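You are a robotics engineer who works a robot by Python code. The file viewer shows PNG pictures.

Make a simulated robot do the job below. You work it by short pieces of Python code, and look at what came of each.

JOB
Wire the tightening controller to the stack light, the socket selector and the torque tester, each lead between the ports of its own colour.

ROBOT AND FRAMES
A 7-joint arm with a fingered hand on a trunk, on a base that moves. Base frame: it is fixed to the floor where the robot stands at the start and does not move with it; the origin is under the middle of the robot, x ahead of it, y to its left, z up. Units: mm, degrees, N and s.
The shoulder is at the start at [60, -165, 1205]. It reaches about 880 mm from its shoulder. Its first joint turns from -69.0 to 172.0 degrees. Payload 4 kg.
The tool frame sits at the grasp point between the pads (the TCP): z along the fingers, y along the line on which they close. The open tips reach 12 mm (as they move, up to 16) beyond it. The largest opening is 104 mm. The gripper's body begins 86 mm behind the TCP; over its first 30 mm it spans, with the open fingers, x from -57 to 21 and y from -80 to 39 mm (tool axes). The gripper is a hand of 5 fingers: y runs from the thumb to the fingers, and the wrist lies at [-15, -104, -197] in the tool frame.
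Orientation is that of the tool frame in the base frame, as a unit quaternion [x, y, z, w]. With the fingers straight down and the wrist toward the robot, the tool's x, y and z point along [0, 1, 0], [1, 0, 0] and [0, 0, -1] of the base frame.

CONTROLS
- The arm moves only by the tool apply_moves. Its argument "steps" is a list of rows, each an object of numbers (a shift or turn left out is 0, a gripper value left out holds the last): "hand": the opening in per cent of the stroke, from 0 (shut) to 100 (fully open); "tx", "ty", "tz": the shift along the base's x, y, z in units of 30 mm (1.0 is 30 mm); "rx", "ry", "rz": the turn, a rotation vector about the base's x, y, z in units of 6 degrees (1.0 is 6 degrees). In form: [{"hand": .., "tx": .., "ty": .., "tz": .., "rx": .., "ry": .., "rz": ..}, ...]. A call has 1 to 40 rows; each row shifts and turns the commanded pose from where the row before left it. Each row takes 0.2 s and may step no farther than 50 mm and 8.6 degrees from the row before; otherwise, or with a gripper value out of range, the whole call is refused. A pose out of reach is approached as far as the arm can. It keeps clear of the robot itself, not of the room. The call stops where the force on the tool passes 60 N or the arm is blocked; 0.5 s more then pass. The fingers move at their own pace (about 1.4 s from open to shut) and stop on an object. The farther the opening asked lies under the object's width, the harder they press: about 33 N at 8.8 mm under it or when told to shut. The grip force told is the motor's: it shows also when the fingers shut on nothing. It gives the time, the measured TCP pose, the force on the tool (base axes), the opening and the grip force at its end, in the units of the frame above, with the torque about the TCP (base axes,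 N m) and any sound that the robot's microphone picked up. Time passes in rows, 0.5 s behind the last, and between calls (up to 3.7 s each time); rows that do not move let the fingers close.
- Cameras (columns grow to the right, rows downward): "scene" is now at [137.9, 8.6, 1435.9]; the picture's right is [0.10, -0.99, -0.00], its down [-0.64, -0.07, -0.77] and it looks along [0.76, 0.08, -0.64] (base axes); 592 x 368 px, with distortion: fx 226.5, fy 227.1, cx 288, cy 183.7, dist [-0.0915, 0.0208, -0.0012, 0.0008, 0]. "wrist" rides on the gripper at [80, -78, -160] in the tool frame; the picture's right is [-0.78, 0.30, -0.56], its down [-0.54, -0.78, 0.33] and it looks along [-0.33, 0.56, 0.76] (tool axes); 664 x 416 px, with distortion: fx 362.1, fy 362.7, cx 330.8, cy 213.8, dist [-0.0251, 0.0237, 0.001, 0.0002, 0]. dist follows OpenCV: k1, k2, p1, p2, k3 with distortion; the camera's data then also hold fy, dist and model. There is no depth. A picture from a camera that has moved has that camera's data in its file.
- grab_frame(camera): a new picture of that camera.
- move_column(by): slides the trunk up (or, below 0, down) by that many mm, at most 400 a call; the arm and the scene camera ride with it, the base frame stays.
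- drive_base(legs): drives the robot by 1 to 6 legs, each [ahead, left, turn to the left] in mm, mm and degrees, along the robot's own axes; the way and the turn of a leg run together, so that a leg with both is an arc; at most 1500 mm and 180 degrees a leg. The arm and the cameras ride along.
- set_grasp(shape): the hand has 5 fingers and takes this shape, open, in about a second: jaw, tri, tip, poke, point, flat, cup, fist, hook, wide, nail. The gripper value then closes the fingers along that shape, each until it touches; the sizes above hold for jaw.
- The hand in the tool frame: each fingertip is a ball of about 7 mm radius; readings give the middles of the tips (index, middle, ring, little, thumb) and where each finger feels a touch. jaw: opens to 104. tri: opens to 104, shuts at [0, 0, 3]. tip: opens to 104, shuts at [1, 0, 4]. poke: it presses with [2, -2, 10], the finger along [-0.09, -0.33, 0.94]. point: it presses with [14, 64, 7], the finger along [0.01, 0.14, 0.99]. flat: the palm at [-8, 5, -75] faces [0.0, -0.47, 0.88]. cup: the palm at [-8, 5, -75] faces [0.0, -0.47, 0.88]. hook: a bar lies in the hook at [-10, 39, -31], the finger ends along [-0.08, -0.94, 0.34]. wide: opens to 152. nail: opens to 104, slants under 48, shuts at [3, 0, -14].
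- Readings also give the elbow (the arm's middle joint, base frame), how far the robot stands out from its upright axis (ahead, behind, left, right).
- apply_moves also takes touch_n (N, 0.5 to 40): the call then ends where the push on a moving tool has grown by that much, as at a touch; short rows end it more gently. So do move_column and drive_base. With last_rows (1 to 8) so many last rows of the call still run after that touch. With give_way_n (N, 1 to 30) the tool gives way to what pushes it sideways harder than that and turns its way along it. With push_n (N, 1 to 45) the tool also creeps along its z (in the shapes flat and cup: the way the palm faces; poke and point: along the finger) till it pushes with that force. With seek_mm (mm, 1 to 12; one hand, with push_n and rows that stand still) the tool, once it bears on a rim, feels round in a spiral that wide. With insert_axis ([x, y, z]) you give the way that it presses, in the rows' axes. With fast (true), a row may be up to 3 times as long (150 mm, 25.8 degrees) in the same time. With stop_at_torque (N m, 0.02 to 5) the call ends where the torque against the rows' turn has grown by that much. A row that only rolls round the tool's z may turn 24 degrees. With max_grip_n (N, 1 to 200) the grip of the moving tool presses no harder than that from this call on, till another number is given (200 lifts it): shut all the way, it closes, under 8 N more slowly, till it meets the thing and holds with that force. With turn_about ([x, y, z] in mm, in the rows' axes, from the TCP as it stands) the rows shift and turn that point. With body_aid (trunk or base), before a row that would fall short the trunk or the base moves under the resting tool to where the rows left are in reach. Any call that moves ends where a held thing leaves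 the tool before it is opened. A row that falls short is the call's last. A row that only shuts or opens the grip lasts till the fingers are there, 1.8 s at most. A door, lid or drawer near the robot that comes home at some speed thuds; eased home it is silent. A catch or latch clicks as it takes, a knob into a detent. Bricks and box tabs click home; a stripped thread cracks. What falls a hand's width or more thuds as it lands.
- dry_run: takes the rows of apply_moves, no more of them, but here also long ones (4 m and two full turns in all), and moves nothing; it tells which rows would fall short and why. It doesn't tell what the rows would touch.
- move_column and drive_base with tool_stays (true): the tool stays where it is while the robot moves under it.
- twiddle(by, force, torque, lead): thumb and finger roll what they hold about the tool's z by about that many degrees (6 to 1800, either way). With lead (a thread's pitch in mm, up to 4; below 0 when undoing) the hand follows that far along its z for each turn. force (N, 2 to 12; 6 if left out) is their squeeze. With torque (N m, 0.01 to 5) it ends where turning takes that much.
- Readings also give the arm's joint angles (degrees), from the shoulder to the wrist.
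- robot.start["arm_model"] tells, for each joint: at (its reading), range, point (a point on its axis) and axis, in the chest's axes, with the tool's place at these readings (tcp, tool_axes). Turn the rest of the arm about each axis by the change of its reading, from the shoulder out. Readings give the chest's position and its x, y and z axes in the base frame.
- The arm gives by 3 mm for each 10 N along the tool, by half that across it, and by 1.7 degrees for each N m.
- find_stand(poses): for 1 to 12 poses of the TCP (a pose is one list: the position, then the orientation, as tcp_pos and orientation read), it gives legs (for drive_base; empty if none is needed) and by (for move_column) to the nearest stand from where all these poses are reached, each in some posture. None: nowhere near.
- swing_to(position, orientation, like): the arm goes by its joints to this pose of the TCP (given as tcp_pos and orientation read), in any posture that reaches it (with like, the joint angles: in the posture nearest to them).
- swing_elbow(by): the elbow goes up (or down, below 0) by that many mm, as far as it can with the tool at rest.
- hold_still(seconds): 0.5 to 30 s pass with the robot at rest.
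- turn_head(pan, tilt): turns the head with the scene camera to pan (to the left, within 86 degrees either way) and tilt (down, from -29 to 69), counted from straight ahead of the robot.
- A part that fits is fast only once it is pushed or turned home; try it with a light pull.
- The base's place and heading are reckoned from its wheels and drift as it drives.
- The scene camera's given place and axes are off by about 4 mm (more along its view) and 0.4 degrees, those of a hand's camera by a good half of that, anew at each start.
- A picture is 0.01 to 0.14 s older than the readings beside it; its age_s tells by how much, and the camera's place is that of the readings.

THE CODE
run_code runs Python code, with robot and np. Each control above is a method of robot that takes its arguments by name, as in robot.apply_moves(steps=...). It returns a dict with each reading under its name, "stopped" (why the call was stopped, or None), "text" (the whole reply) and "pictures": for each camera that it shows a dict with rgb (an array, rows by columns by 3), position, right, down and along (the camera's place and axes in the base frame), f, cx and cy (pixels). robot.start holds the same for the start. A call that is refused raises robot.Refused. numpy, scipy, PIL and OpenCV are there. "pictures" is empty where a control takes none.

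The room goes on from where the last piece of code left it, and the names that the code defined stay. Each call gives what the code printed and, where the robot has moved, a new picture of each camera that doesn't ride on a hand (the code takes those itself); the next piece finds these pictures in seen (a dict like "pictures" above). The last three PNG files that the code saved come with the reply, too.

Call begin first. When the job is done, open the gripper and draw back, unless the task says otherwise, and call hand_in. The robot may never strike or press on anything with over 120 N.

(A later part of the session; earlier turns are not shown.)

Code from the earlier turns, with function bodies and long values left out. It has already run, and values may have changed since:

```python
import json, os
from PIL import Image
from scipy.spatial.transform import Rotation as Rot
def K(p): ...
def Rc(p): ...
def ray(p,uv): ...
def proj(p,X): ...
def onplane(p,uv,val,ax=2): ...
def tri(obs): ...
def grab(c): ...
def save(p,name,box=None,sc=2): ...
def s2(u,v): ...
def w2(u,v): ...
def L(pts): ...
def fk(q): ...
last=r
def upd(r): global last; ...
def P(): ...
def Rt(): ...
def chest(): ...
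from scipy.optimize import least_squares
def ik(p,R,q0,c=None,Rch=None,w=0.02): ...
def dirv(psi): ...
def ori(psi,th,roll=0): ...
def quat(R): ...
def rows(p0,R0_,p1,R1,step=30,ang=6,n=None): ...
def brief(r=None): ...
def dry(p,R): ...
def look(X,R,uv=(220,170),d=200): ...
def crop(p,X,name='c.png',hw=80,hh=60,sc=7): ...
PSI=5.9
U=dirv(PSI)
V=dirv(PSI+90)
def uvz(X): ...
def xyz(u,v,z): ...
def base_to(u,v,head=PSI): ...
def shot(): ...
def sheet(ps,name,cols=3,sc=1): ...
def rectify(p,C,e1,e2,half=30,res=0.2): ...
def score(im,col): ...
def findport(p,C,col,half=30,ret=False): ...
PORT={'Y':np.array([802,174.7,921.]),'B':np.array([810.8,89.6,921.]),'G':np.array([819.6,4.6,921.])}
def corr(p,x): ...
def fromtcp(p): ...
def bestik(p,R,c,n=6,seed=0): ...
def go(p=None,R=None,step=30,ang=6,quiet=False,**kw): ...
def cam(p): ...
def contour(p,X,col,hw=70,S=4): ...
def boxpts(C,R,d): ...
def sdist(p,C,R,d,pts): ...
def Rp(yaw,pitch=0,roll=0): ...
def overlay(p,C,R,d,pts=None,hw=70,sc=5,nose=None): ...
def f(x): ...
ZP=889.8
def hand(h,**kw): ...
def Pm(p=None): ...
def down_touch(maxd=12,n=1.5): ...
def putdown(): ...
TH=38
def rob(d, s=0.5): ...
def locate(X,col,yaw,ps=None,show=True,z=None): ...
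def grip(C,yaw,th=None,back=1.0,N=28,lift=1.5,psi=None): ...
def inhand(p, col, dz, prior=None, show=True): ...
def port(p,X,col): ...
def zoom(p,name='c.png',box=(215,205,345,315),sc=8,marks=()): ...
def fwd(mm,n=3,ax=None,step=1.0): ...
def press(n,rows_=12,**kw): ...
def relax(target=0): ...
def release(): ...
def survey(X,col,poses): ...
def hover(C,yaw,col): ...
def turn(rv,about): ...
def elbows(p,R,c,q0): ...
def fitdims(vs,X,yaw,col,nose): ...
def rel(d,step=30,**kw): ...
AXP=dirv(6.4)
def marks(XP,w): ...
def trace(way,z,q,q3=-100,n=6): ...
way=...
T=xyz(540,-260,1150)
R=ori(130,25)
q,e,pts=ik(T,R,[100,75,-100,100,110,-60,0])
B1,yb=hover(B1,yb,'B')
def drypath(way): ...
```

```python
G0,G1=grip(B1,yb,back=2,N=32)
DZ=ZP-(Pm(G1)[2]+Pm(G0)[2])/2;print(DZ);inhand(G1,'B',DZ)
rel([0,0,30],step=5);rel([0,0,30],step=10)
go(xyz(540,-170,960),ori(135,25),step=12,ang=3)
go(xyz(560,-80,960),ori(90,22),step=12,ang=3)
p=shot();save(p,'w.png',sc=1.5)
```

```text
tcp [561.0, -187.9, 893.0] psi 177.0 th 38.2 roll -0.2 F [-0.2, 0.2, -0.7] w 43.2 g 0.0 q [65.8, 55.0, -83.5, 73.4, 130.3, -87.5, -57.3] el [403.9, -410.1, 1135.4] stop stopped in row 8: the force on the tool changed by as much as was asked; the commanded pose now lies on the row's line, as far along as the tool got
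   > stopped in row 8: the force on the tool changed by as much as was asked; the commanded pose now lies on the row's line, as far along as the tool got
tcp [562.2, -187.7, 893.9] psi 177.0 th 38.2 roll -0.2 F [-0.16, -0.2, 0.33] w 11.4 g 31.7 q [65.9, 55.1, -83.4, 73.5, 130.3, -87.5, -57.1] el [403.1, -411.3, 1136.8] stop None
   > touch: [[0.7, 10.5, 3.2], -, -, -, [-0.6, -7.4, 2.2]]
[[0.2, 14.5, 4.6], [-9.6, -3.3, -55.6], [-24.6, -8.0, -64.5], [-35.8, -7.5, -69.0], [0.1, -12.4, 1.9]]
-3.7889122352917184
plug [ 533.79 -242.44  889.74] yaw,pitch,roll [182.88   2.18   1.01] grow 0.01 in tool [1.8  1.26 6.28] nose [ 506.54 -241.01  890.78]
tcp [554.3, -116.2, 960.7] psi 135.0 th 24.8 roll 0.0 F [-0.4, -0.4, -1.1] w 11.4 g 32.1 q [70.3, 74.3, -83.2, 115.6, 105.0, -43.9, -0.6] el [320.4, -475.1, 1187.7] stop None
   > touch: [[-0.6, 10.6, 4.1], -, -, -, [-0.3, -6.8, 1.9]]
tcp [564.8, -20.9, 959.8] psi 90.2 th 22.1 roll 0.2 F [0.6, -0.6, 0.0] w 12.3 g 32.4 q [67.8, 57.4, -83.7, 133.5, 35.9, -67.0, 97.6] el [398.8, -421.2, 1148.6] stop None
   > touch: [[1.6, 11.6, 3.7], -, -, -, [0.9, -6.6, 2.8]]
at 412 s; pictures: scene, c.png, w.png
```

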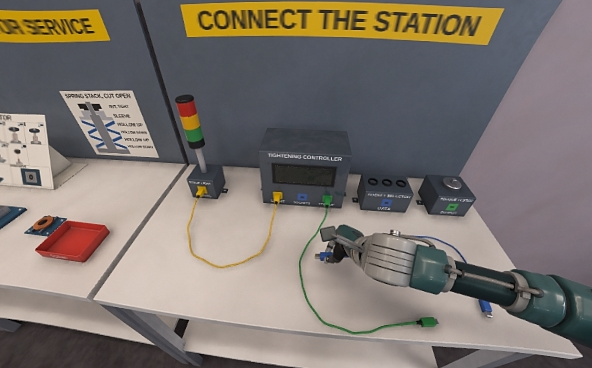

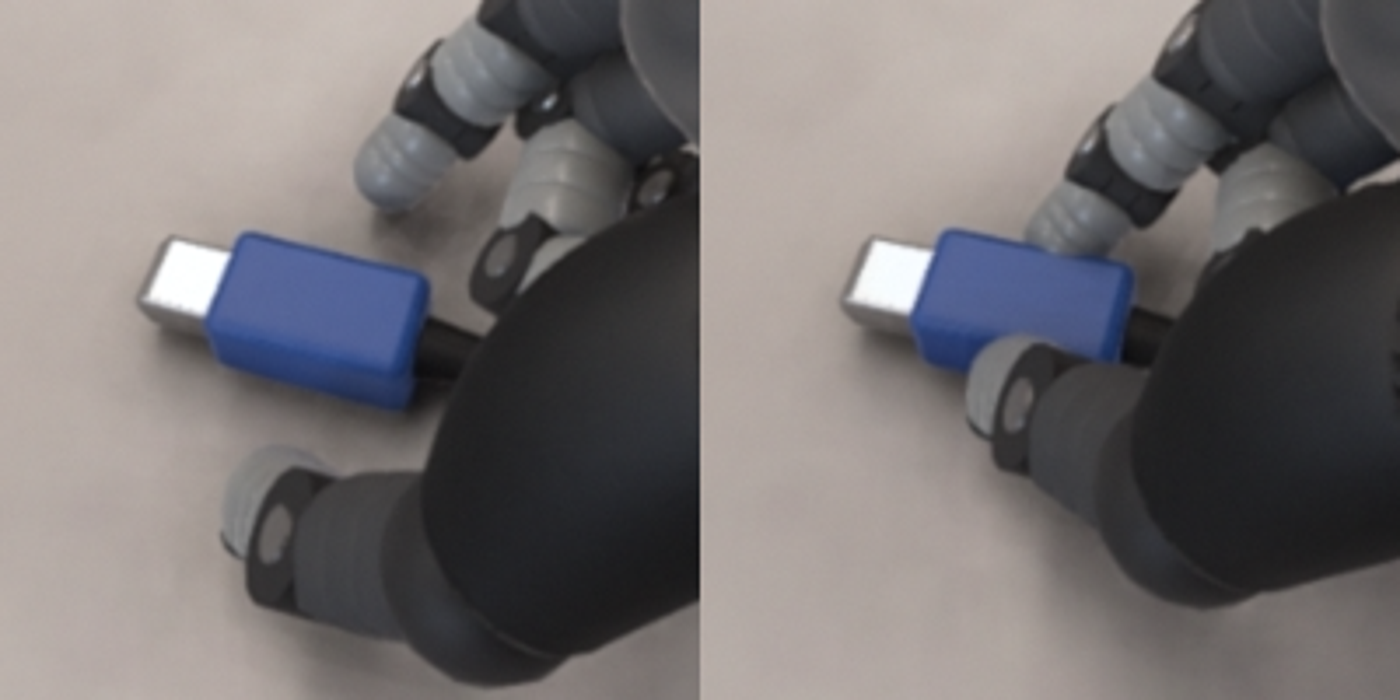

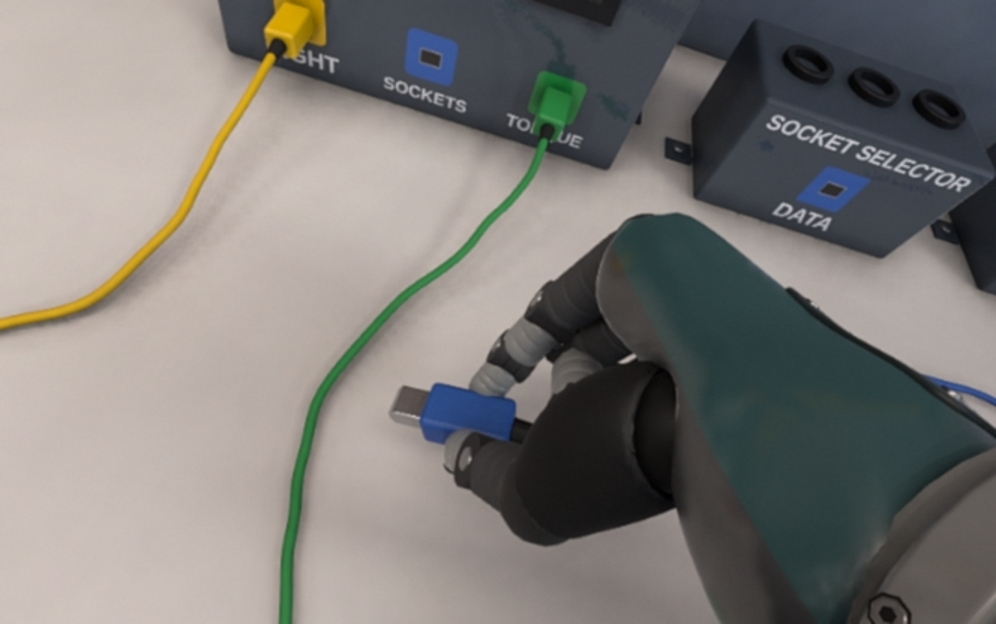

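```python
go(xyz(575,-10,962),ori(80,24),step=12,ang=3)
r=upd(robot.drive_base(legs=[[0,320,0]],tool_stays=True));brief();print(uvz(np.r_[r['robot x, y, heading'][:2],0]),r['robot x, y, heading'],r['chest position'])
drypath([(610,10,960,45,30),(690,5,945,20,35),(790,0,929,3,38)])
```

```text
tcp [573.2, 50.4, 963.5] psi 79.7 th 23.8 roll 0.1 F [-0.7, -0.2, -0.7] w 12.3 g 31.4 q [67.6, 40.3, -83.3, 129.2, 30.0, -83.7, 112.7] el [455.6, -342.5, 1119.8] stop None
   > touch: [[0.7, 11.5, 3.4], -, -, -, [0.9, -7.9, 1.9]]
tcp [576.1, 47.0, 961.7] psi 80.0 th 23.6 roll 0.1 F [-0.8, -0.2, 0.0] w 12.2 g 32.1 q [63.4, 91.7, -79.4, 120.3, 61.0, -36.3, 67.2] el [194.4, -190.4, 1218.2] stop None
   > touch: [[1.4, 9.0, 3.1], -, -, -, [0.3, -7.8, 3.1]]
[100.75 296.92   0.  ] [69.7, 305.7, 6.8] [67.8, 299.2, 1220.6]
8 every row is in reach
fingertips at the last pose, as now bent (base frame): [[790.0, 68.0, 928.0], [743.0, 81.0, 971.0], [726.0, 83.0, 966.0], [714.0, 83.0, 963.0], [787.0, 94.0, 929.0]]
at 421 s; pictures: scene
```

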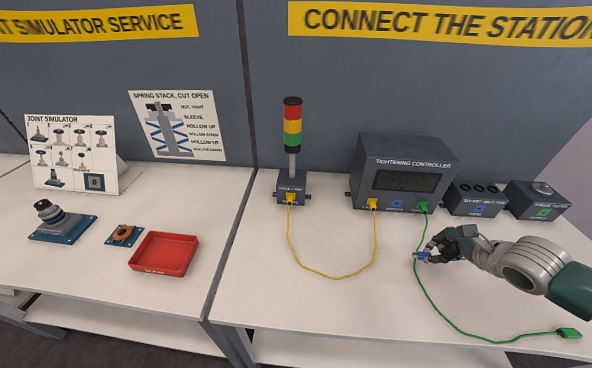

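```python
go(xyz(615,15,962),ori(45,30),step=10,ang=3)
go(xyz(690,8,950),ori(18,35),step=10,ang=3)
go(xyz(750,0,931),ori(3,TH),step=8,ang=3)
p=shot();C,e,N,im=inhand(p,'B',DZ);XP=port(p,PORT['B'],'B');Image.fromarray(im).save('fit.png');save(p,'w.png',sc=1.5)
```

```text
tcp [610.6, 77.1, 962.3] psi 44.8 th 30.1 roll 0.1 F [-0.7, 0.0, 0.3] w 12.3 g 32.0 q [61.2, 78.7, -77.6, 126.8, 29.4, -66.9, 124.6] el [261.6, -172.6, 1183.5] stop None
   > touch: [[1.2, 9.9, 2.5], -, -, -, [0.6, -8.7, 2.7]]
tcp [685.1, 79.9, 949.4] psi 18.2 th 34.8 roll -0.4 F [0.3, -0.3, -0.1] w 12.3 g 32.3 q [62.3, 59.9, -77.0, 111.9, 23.7, -88.7, 144.7] el [346.2, -116.1, 1137.0] stop None
   > touch: [[1.5, 10.3, 2.9], -, -, -, [-0.5, -8.0, 3.4]]
tcp [745.9, 77.0, 933.2] psi 3.0 th 38.2 roll 0.2 F [-0.6, -0.2, -0.1] w 12.3 g 31.8 q [63.6, 47.3, -76.7, 93.9, 21.5, -94.1, 152.8] el [391.1, -61.5, 1115.8] stop None
   > touch: [[0.6, 9.5, 2.7], -, -, -, [0.0, -8.0, 3.8]]
plug [755.23  -1.65 928.21] yaw,pitch,roll [6.   1.79 0.9 ] grow -0.28 in tool [2.15 0.99 6.59] nose [782.52  -1.6  929.06]
port [805.19  -0.56 925.2 ] size 31.8 32.2 hole off [0.33 1.03]
at 428 s; pictures: scene, fit.png, w.png
```

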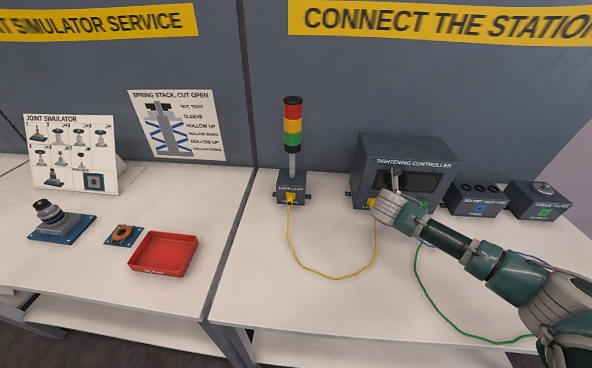

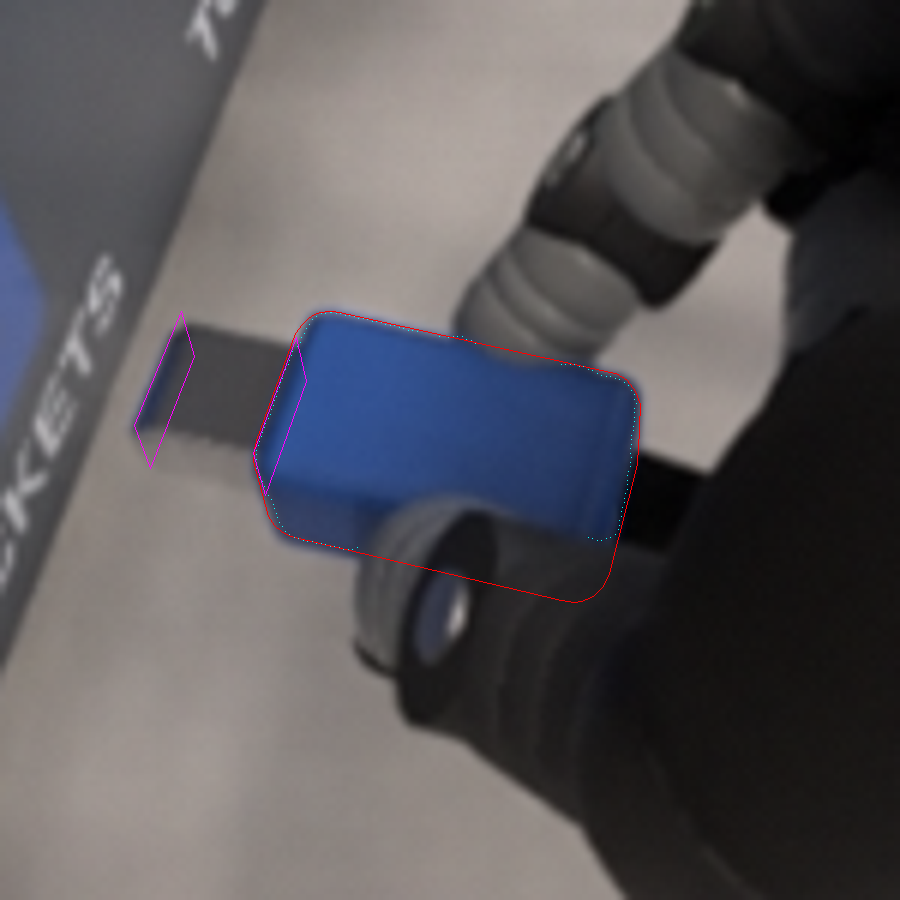

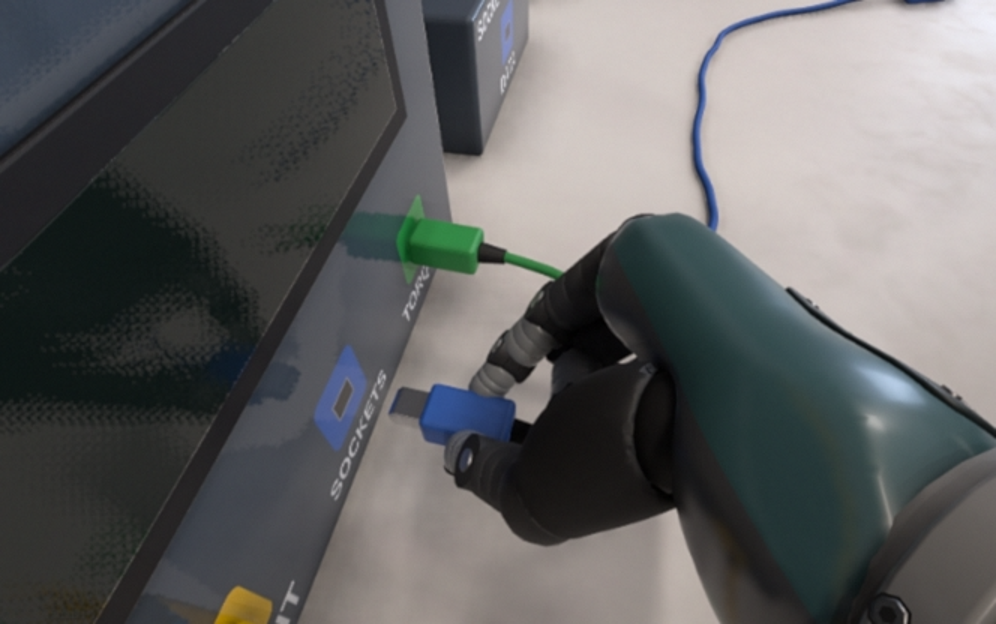

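```python
N[2]=C[2]
rel(XP-7*AXP+[0,0,0.7]-N,step=4);brief()
p=shot();XP=port(p,XP,'B');print(uvz(Pm(p)),Pm(p)[2]+DZ)
zz=zoom(p,box=(205,205,335,315))
```

```text
tcp [761.7, 79.3, 929.4] psi 3.1 th 38.1 roll 0.3 F [-0.5, 0.8, -0.7] w 12.2 g 31.8 q [64.0, 45.1, -76.3, 89.7, 21.3, -92.4, 151.4] el [398.4, -48.9, 1114.6] stop None
   > touch: [[0.9, 9.8, 3.1], -, -, -, [1.3, -7.7, 3.1]]
Traceback (most recent call last):
  File "code65", line 4, in <module>
    p=shot();XP=port(p,XP,'B');print(uvz(Pm(p)),Pm(p)[2]+DZ)
                ~~~~^^^^^^^^^^
  File "code28", line 15, in port
    d=findport(v,X,col,half=34 if i==0 else 24);X=onplane(v,d['uv'],ZPORT)
                                                            ~^^^^^^
TypeError: 'NoneType' object is not subscriptable
at 429 s; pictures: scene
```

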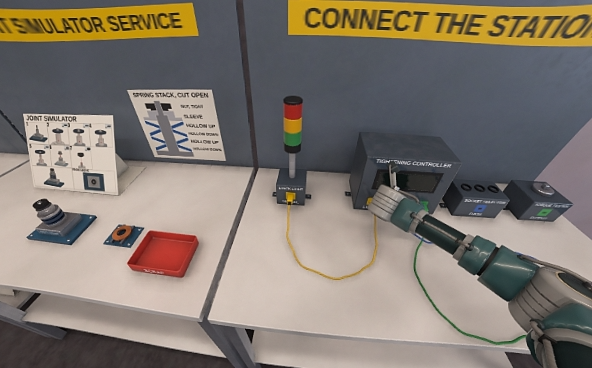

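```python
print(uvz(Pm(p)),Pm(p)[2]+DZ)
zz=zoom(p,box=(205,205,335,315),marks=[XP,XP-8*AXP,XP-16*AXP])
```

```text
[765.38   0.55 929.33] 925.5422652493667
at 429 s; pictures: c.png
```

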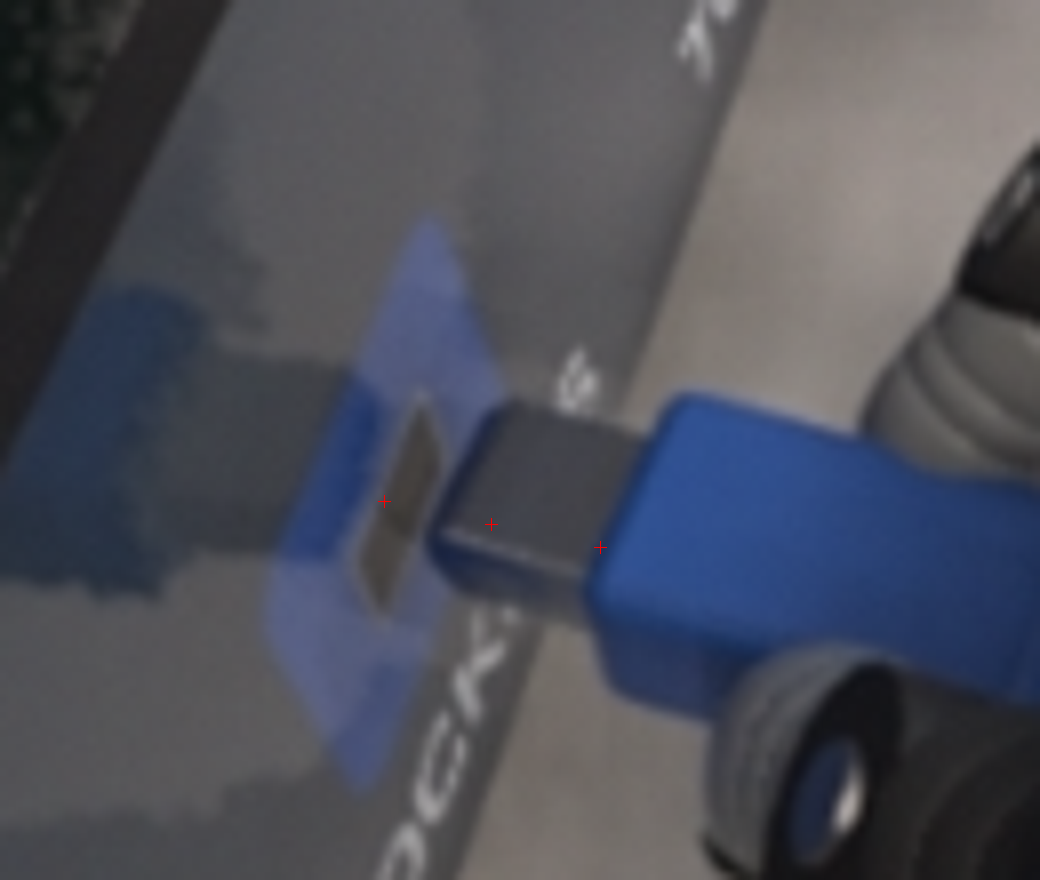

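```python
rel(1.7*V+[0,0,-0.4]);u0=uvz(Pm());print(u0)
fwd(14,2.5)
p=shot();print(uvz(Pm(p))-u0);zz=zoom(p,box=(205,205,335,315))
```

```text
[766.19   2.02 928.93]
tcp [769.1, 81.8, 930.6] psi 3.1 th 38.3 roll 0.1 F [-0.1, 0.7, 0.2] w 12.6 g 32.1 q [64.2, 44.0, -76.0, 87.7, 21.1, -91.8, 150.6] el [400.1, -45.4, 1110.3] stop stopped in row 11: the force on the tool changed by as much as was asked; the commanded pose now lies on the row's line, as far along as the tool got
   > touch: [[0.9, 9.6, 3.4], -, -, -, [-0.2, -7.8, 3.2]]
   > stopped in row 11: the force on the tool changed by as much as was asked; the commanded pose now lies on the row's line, as far along as the tool got
uvz [773.43   2.31 930.6 ] F uvz [-0.03  0.71  0.2 ]
[ 7.63 -0.3   1.26]
at 433 s; pictures: scene, c.png
```

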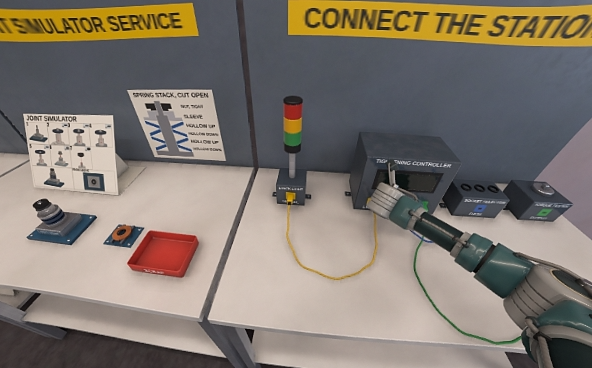

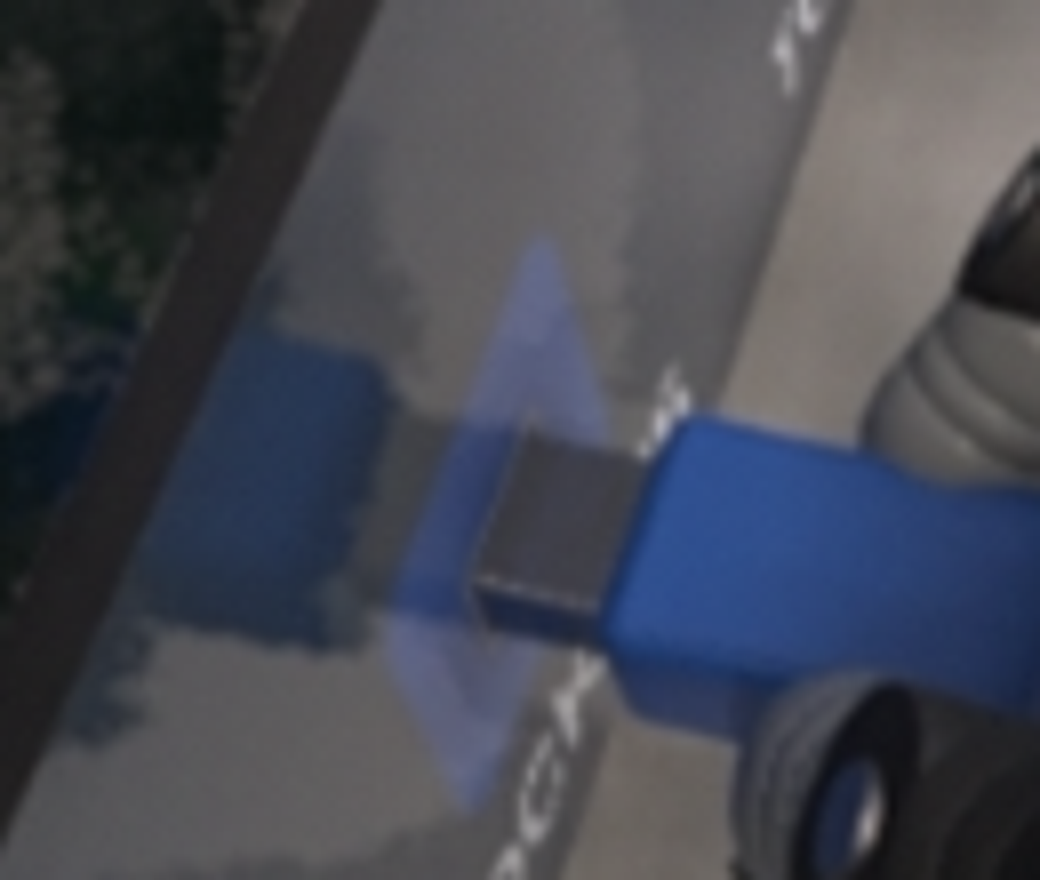

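```python
press(8,6);print(uvz(Pm())-u0);pa=shot()
press(16,14)
p=shot();print(uvz(Pm(p))-u0);zz=zoom(p,box=(215,205,345,315))
```

```text
tcp [771.1, 81.3, 930.5] psi 3.1 th 38.0 roll 0.2 F [-4.76, -0.95, 0.97] w 12.6 g 32.1 q [64.3, 43.5, -75.9, 86.6, 21.2, -91.5, 150.2] el [407.5, -41.9, 1112.4] stop None
   > touch: [[0.4, 9.7, 2.4], -, -, -, [-1.5, -8.2, 3.6]]
uvz [775.37   1.61 930.5 ] F uvz [-4.83 -0.46  0.97] T [0.02, 0.0, -0.01]
[ 9.32 -0.9   1.54]
tcp [778.7, 82.8, 930.8] psi 3.0 th 37.8 roll 0.0 F [-11.68, -1.73, 2.28] w 13.4 g 31.9 q [64.6, 42.3, -75.7, 84.3, 21.1, -90.7, 149.3] el [408.6, -41.2, 1111.8] stop None
   > touch: [[0.3, 11.1, 3.5], -, -, -, [0.1, -7.7, 2.1]]
   > heard: snap
uvz [783.09   2.32 930.8 ] F uvz [-11.8   -0.52   2.28] T [-0.01, 0.03, 0.02]
[17.59 -0.23  1.51]
at 437 s; pictures: scene, c.png
```

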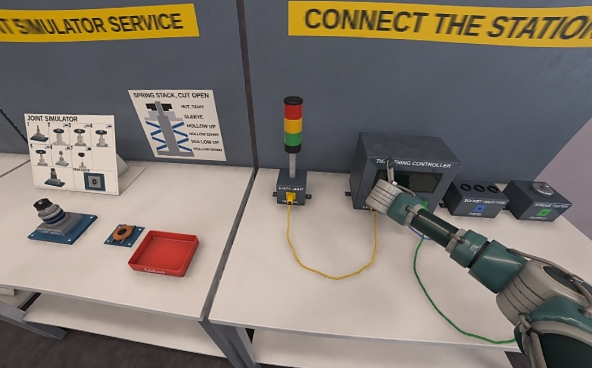

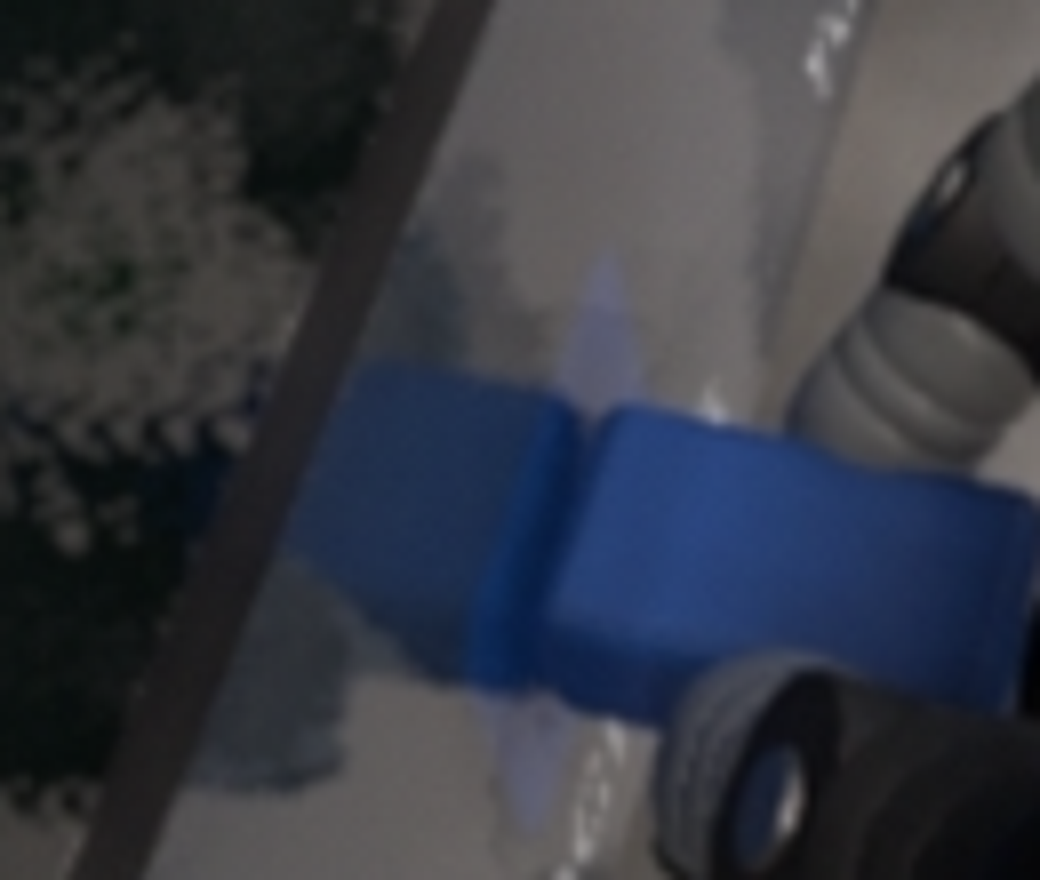

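```python
press(16,5);print(uvz(Pm())-u0)
relax(3);release()
p=shot();save(p,'w.png',sc=1.5)
go(xyz(620,-30,1080),ori(30,25),quiet=True);go(xyz(540,0,1150),ori(60,20))
base_to(100,-100)
S=grab('scene');save(S,'s.png',(160,150,560,368),3.5)
```

```text
tcp [779.7, 83.1, 930.8] psi 3.0 th 37.8 roll 0.0 F [-12.98, -1.34, 2.4] w 13.4 g 31.7 q [64.7, 41.9, -75.6, 83.6, 21.1, -90.5, 149.0] el [412.9, -36.1, 1113.7] stop None
   > touch: [[-0.7, 11.5, 2.5], -, -, -, [0.6, -6.8, 2.0]]
uvz [784.11   2.51 930.8 ] F uvz [-13.05   0.     2.4 ] T [0.03, -0.01, 0.0]
[18.67 -0.49  1.86]
F [ 2.65  0.15 -0.05] pos [783.33   2.23 929.9 ]
F [0.51 0.78 1.76] pos [783.99   2.11 929.84]
tcp [722.4, 74.9, 978.3] psi 2.8 th 38.1 roll 0.1 F [-0.6, -0.2, 0.0] w 43.0 g 0.0 q [65.6, 50.6, -73.3, 102.0, 24.1, -101.0, 150.7] el [383.2, -73.1, 1129.6] stop None
tcp [537.2, 54.5, 1150.8] psi 60.2 th 20.1 roll -0.2 F [-0.2, 0.1, 0.3] w 43.0 g 0.1 q [80.0, 89.5, -55.5, 132.9, 72.5, -84.0, 85.5] el [207.1, -186.0, 1228.9] stop None
base [106.8, -83.6, 6.9] [ 97.64 -94.14   0.  ] None
at 457 s; pictures: scene, w.png, s.png
```

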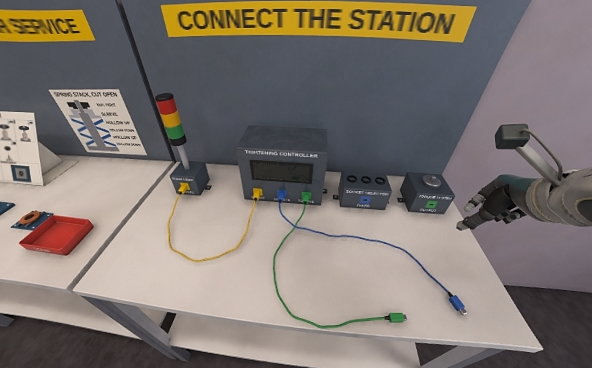

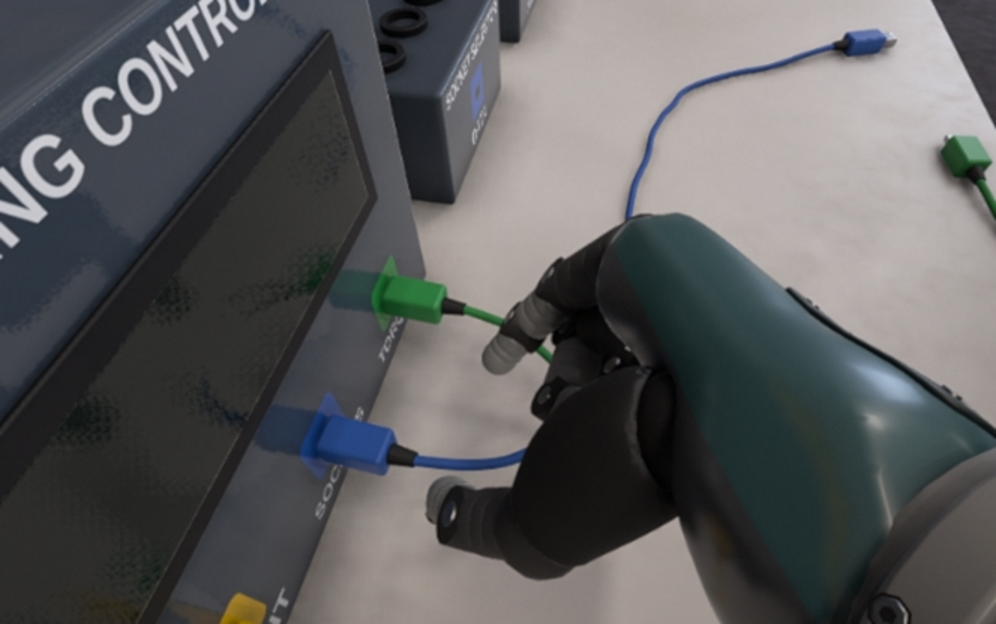

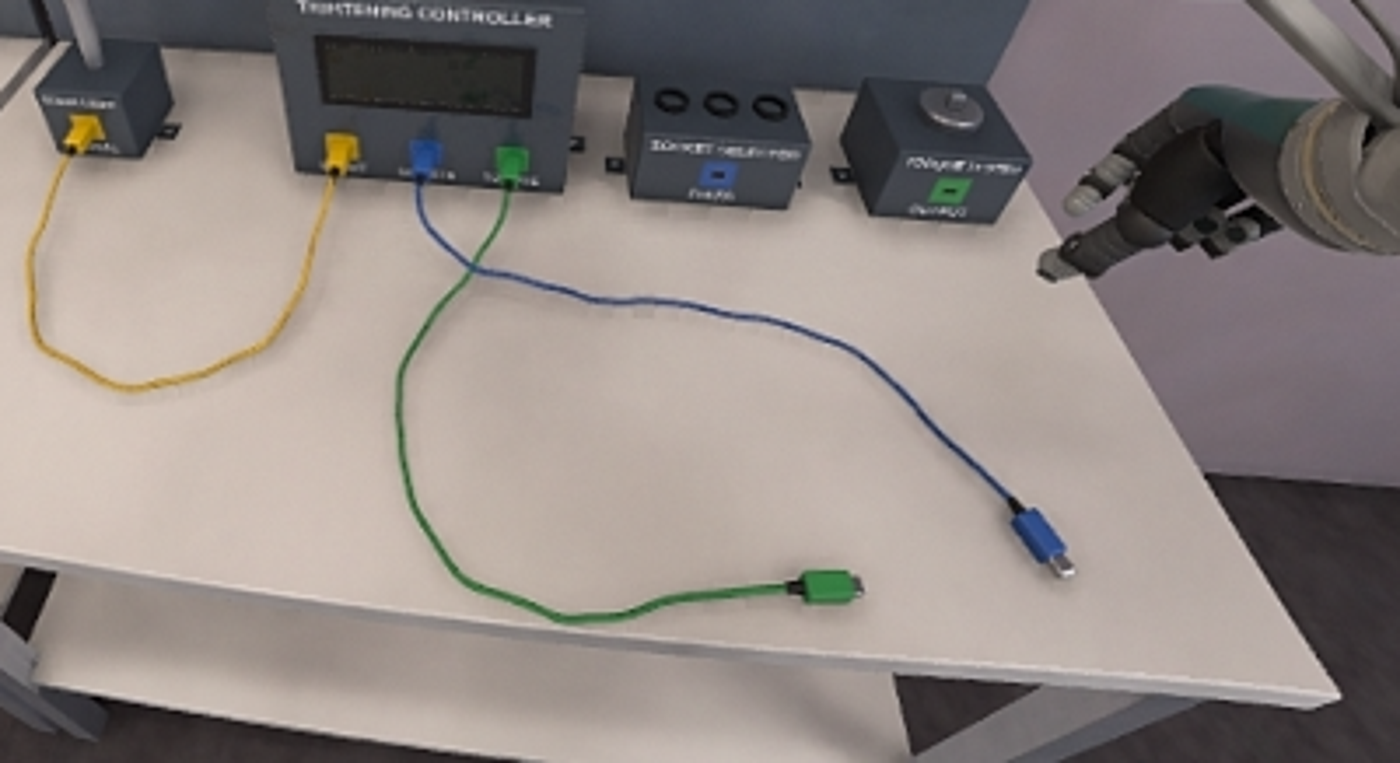

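```python
B2=onplane(S,(160+1040/3.5,150+535/3.5),ZP);nb=onplane(S,(160+1065/3.5,150+570/3.5),ZP);tb=onplane(S,(160+1012/3.5,150+500/3.5),ZP)
yb2=np.degrees(np.arctan2(*(nb-tb)[1::-1]));print(uvz(B2),yb2)
G2p=onplane(S,(160+828/3.5,150+587/3.5),ZP);print(uvz(G2p))
for bv,z in [(-200,1320),(-300,1300)]:
    way=[(530,-460,945,yb2,38,bv),(505,-475,892,yb2,38,bv),(505,-475,935,yb2,38,bv),(600,-520,935,-100,38,bv),(680,-520,935,-55,38,bv),(735,-450,935,-15,38,bv),(790,-285,929,4,38,bv)]
    print(bv,z);trace(way,z,[74,41,-129,50,-40,97,81],q3=-118,n=2)
r=upd(robot.turn_head(pan=-70,tilt=60));save(grab('scene'),'s.png',sc=2)
r=upd(robot.turn_head(pan=-10,tilt=42))
```

```text
[ 498.85 -475.31  889.8 ] -152.8744964839673
[ 451.36 -315.04  889.8 ]
-200 1320
   [ 505. -475.  892. -153.   38. -200.] [  74.   40. -118.   55.  -45.   93.   85.] 0.0 [ 417. -569. 1234.]
   [ 505. -475.  935. -153.   38. -200.] [  79.   44. -118.   63.  -45.   94.   90.] 0.0 [ 410. -587. 1262.]
   [ 600. -520.  935. -100.   38. -200.] [  77.   24. -118.   43.  -78.  110.   47.] 0.0 [ 467. -486. 1241.]
   [ 680. -520.  935.  -55.   38. -200.] [  79.   24. -118.   57. -108.  101.   23.] 0.0 [ 469. -486. 1251.]
   [ 735. -450.  935.  -15.   38. -200.] [  80.   26. -118.   75. -132.   90.    8.] 0.0 [ 465. -500. 1258.]
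   [ 790. -285.  929.    4.   38. -200.] [  78.    7. -118.   61. -134.   83.   -2.] 0.0 [ 488. -390. 1241.]
-300 1300
   [ 505. -475.  892. -153.   38. -300.] [  77.   35. -118.   66.  -42.   86.   98.] 0.0 [ 438. -645. 1227.]
   [ 505. -475.  935. -153.   38. -300.] [  82.   38. -118.   72.  -41.   87.  101.] 0.0 [ 433. -660. 1254.]
   [ 600. -520.  935. -100.   38. -300.] [  80.   16. -118.   47.  -70.  112.   58.] 0.0 [ 483. -544. 1233.]
   [ 680. -520.  935.  -55.   38. -300.] [  81.   13. -118.   56. -101.  107.   29.] 0.0 [ 487. -527. 1238.]
   [ 735. -450.  935.  -15.   38. -300.] [  82.   14. -118.   71. -125.   96.   11.] 0.0 [ 488. -530. 1244.]
   [ 790. -285.  929.    4.   38. -300.] [  78.   -8. -118.   47. -129.   86.   -5.] 0.0 [ 483. -401. 1220.]
at 461 s; pictures: scene, s.png
```

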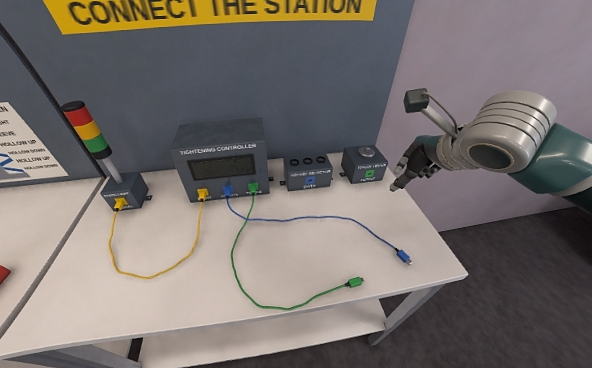

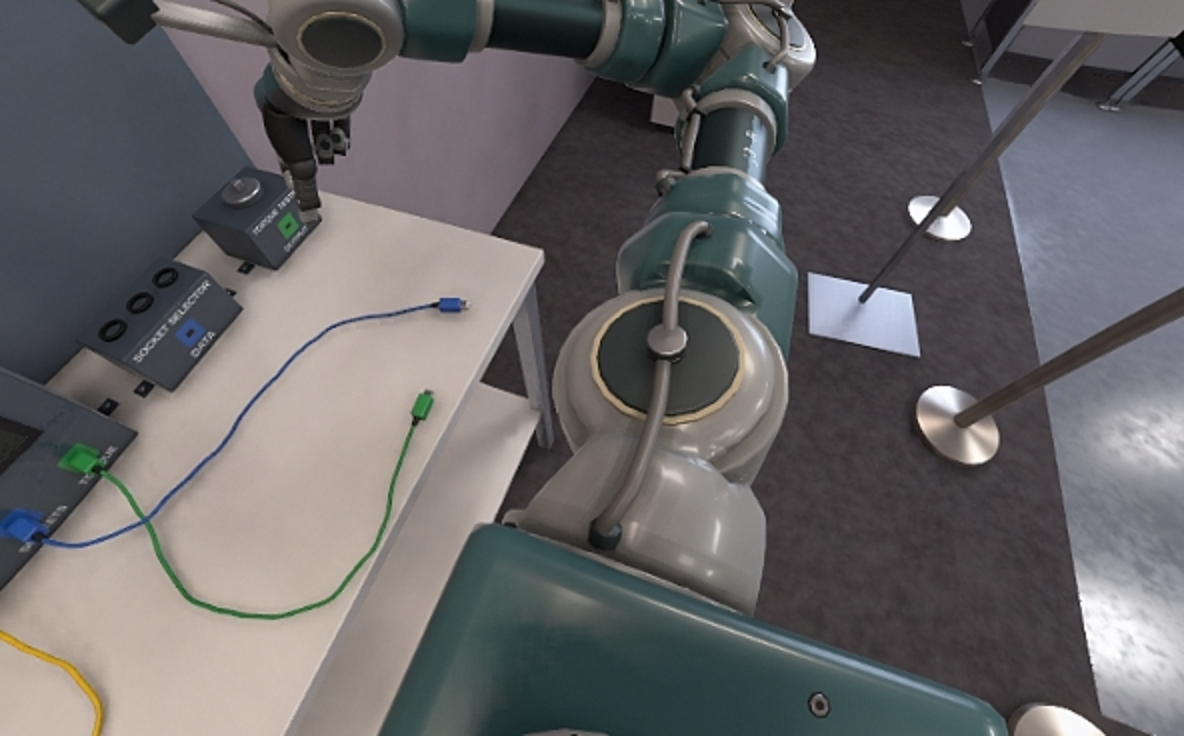

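```python
base_to(108,-200)
r=upd(robot.move_column(by=1320-last['chest position'][2]));brief()
T=xyz(560,-430,1180);R=ori(30,20)
q,e,pts=ik(T,R,[100,60,-110,120,-125,85,-30]);print(q,e)
r=upd(robot.swing_to(position=[float(a) for a in T],orientation=quat(R),like=[float(a) for a in q]));brief()
XS,vsS=survey(xyz(810,-287,925),'B',[((690,-380,990),(60,25)),((690,-385,965),(85,10)),((700,-320,965),(20,40)),((720,-280,955),(0,40))])
os.replace('r.png','r1.png')
XT,vsT=survey(xyz(812,-510,925),'G',[((690,-590,990),(60,25)),((690,-595,965),(80,10)),((700,-540,965),(20,40)),((720,-500,955),(0,40))])
```

```text
base [130.8, -183.9, 7.3] [ 111.2  -196.37    0.  ] None
tcp [602.4, -435.0, 1249.2] psi 60.5 th 20.1 roll -0.1 F [-0.4, 0.0, -0.7] w 43.0 g 0.0 q [79.7, 89.7, -55.5, 132.9, 72.4, -83.8, 85.5] el [270.2, -680.3, 1327.4] stop None
[ 112.95   65.29 -105.91  138.05 -118.29  102.89  -38.3 ] 0.0029707105641192362
tcp [600.5, -369.8, 1181.0] psi 30.0 th 20.0 roll 0.1 F [-0.1, 0.5, -0.9] w 42.8 g 0.0 q [80.1, 65.7, -74.1, 139.0, -127.6, 112.5, -44.1] el [402.0, -626.6, 1318.1] stop None
port [ 810.23 -277.74  925.72] [0.3, 0.2, 0.4, 0.3]
port [ 813.67 -502.82  926.71] [0.6, 0.8, 0.6, 0.2]
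at 487 s; pictures: scene, r1.png, r.png
```

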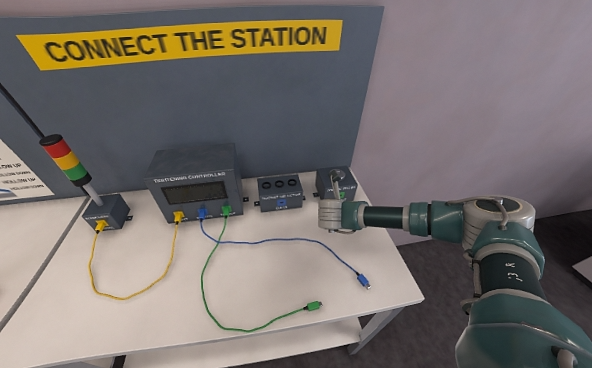

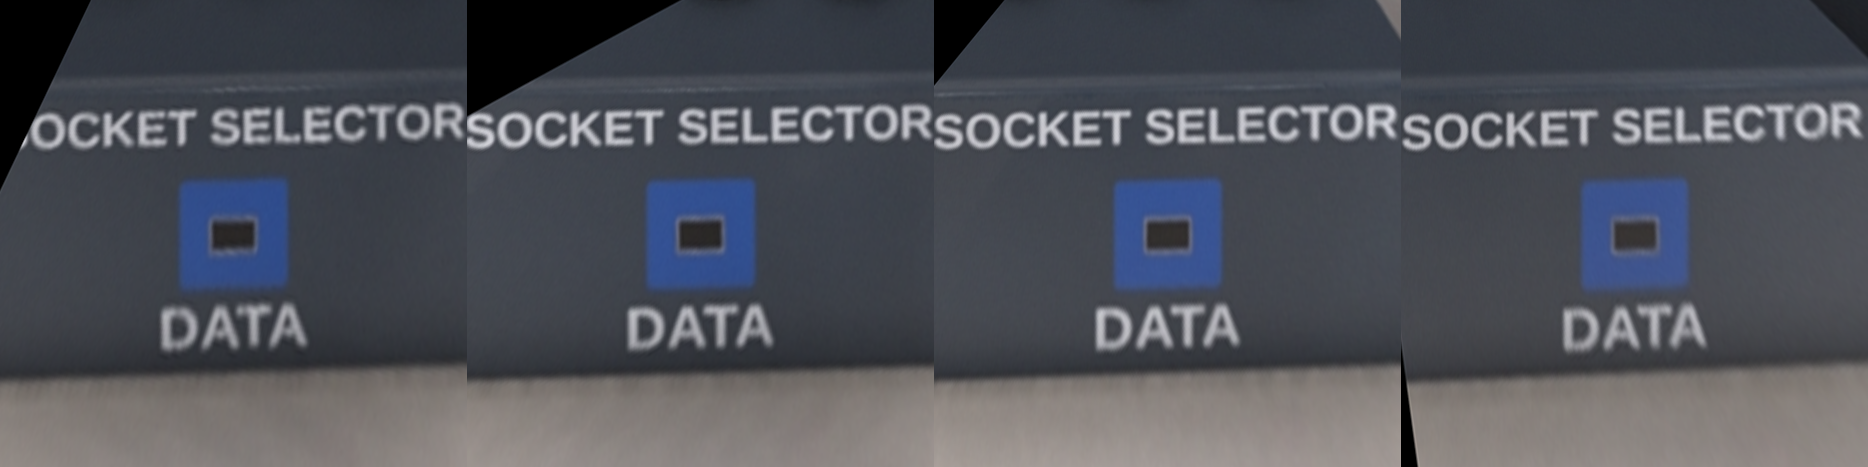

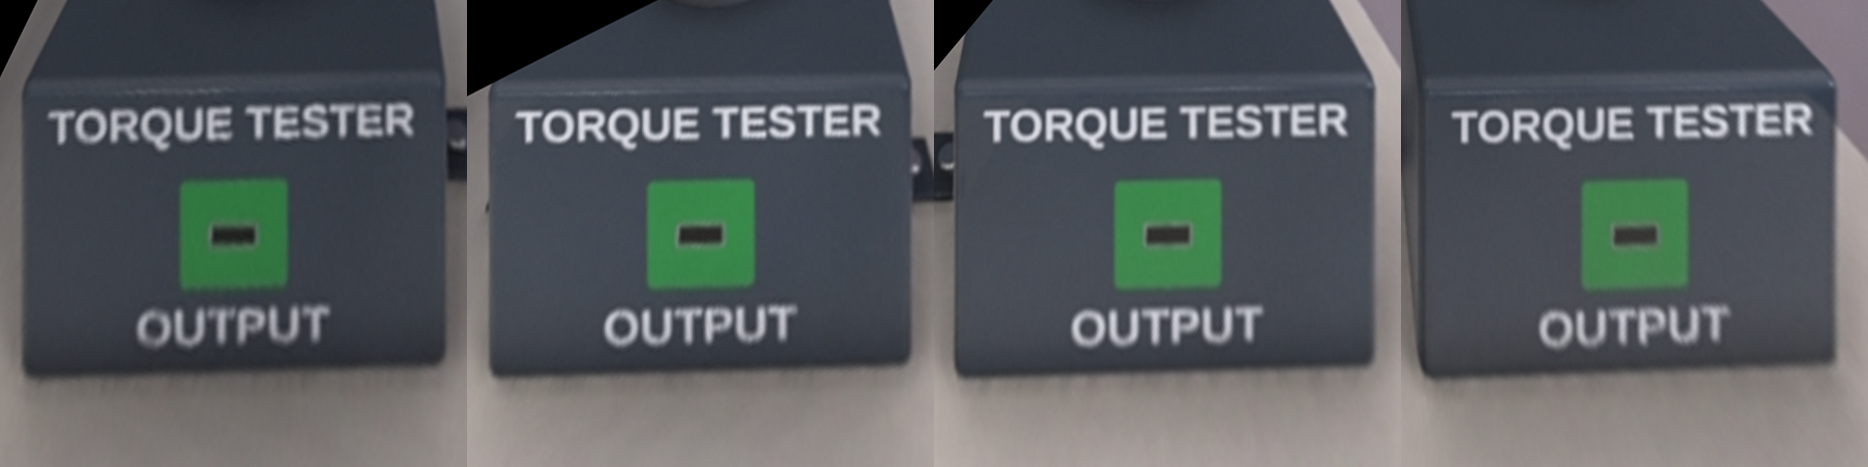

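```python
AXP=dirv(6.9)
drypath([(600,-490,980,-30,38),(540,-470,970,-90,38),(530,-460,950,-153,38)])
go(xyz(600,-490,980),ori(-30,38),quiet=True);go(xyz(540,-470,970),ori(-90,38))
p=shot();B2,yb2=locate(B2+8*V,'B',yb2,ps=[p]) if False else (B2+7*V+3*U,yb2)
B2,yb2=hover(B2,yb2,'B')
```

```text
15 every row is in reach
fingertips at the last pose, as now bent (base frame): [[559.0, -379.0, 947.0], [608.0, -390.0, 981.0], [625.0, -385.0, 978.0], [637.0, -380.0, 976.0], [585.0, -430.0, 947.0]]
tcp [588.1, -411.9, 967.2] psi -90.1 th 37.9 roll -0.1 F [-0.2, 0.3, 0.1] w 42.8 g 0.2 q [84.3, 34.6, -118.8, 81.1, -77.2, 107.1, 66.3] el [518.0, -488.5, 1290.4] stop None
tcp [570.1, -399.7, 915.6] psi -152.6 th 38.0 roll -0.4 F [-0.6, 0.7, -0.2] w 42.8 g 0.1 q [71.9, 42.4, -108.3, 59.9, -50.2, 94.7, 91.8] el [485.7, -527.8, 1236.4] stop None
plug [ 546.94 -425.14  889.8 ] [ 500.34 -479.11  889.8 ] yaw -153.5 med res 0.25
at 495 s; pictures: scene, w.png, fit.png
```

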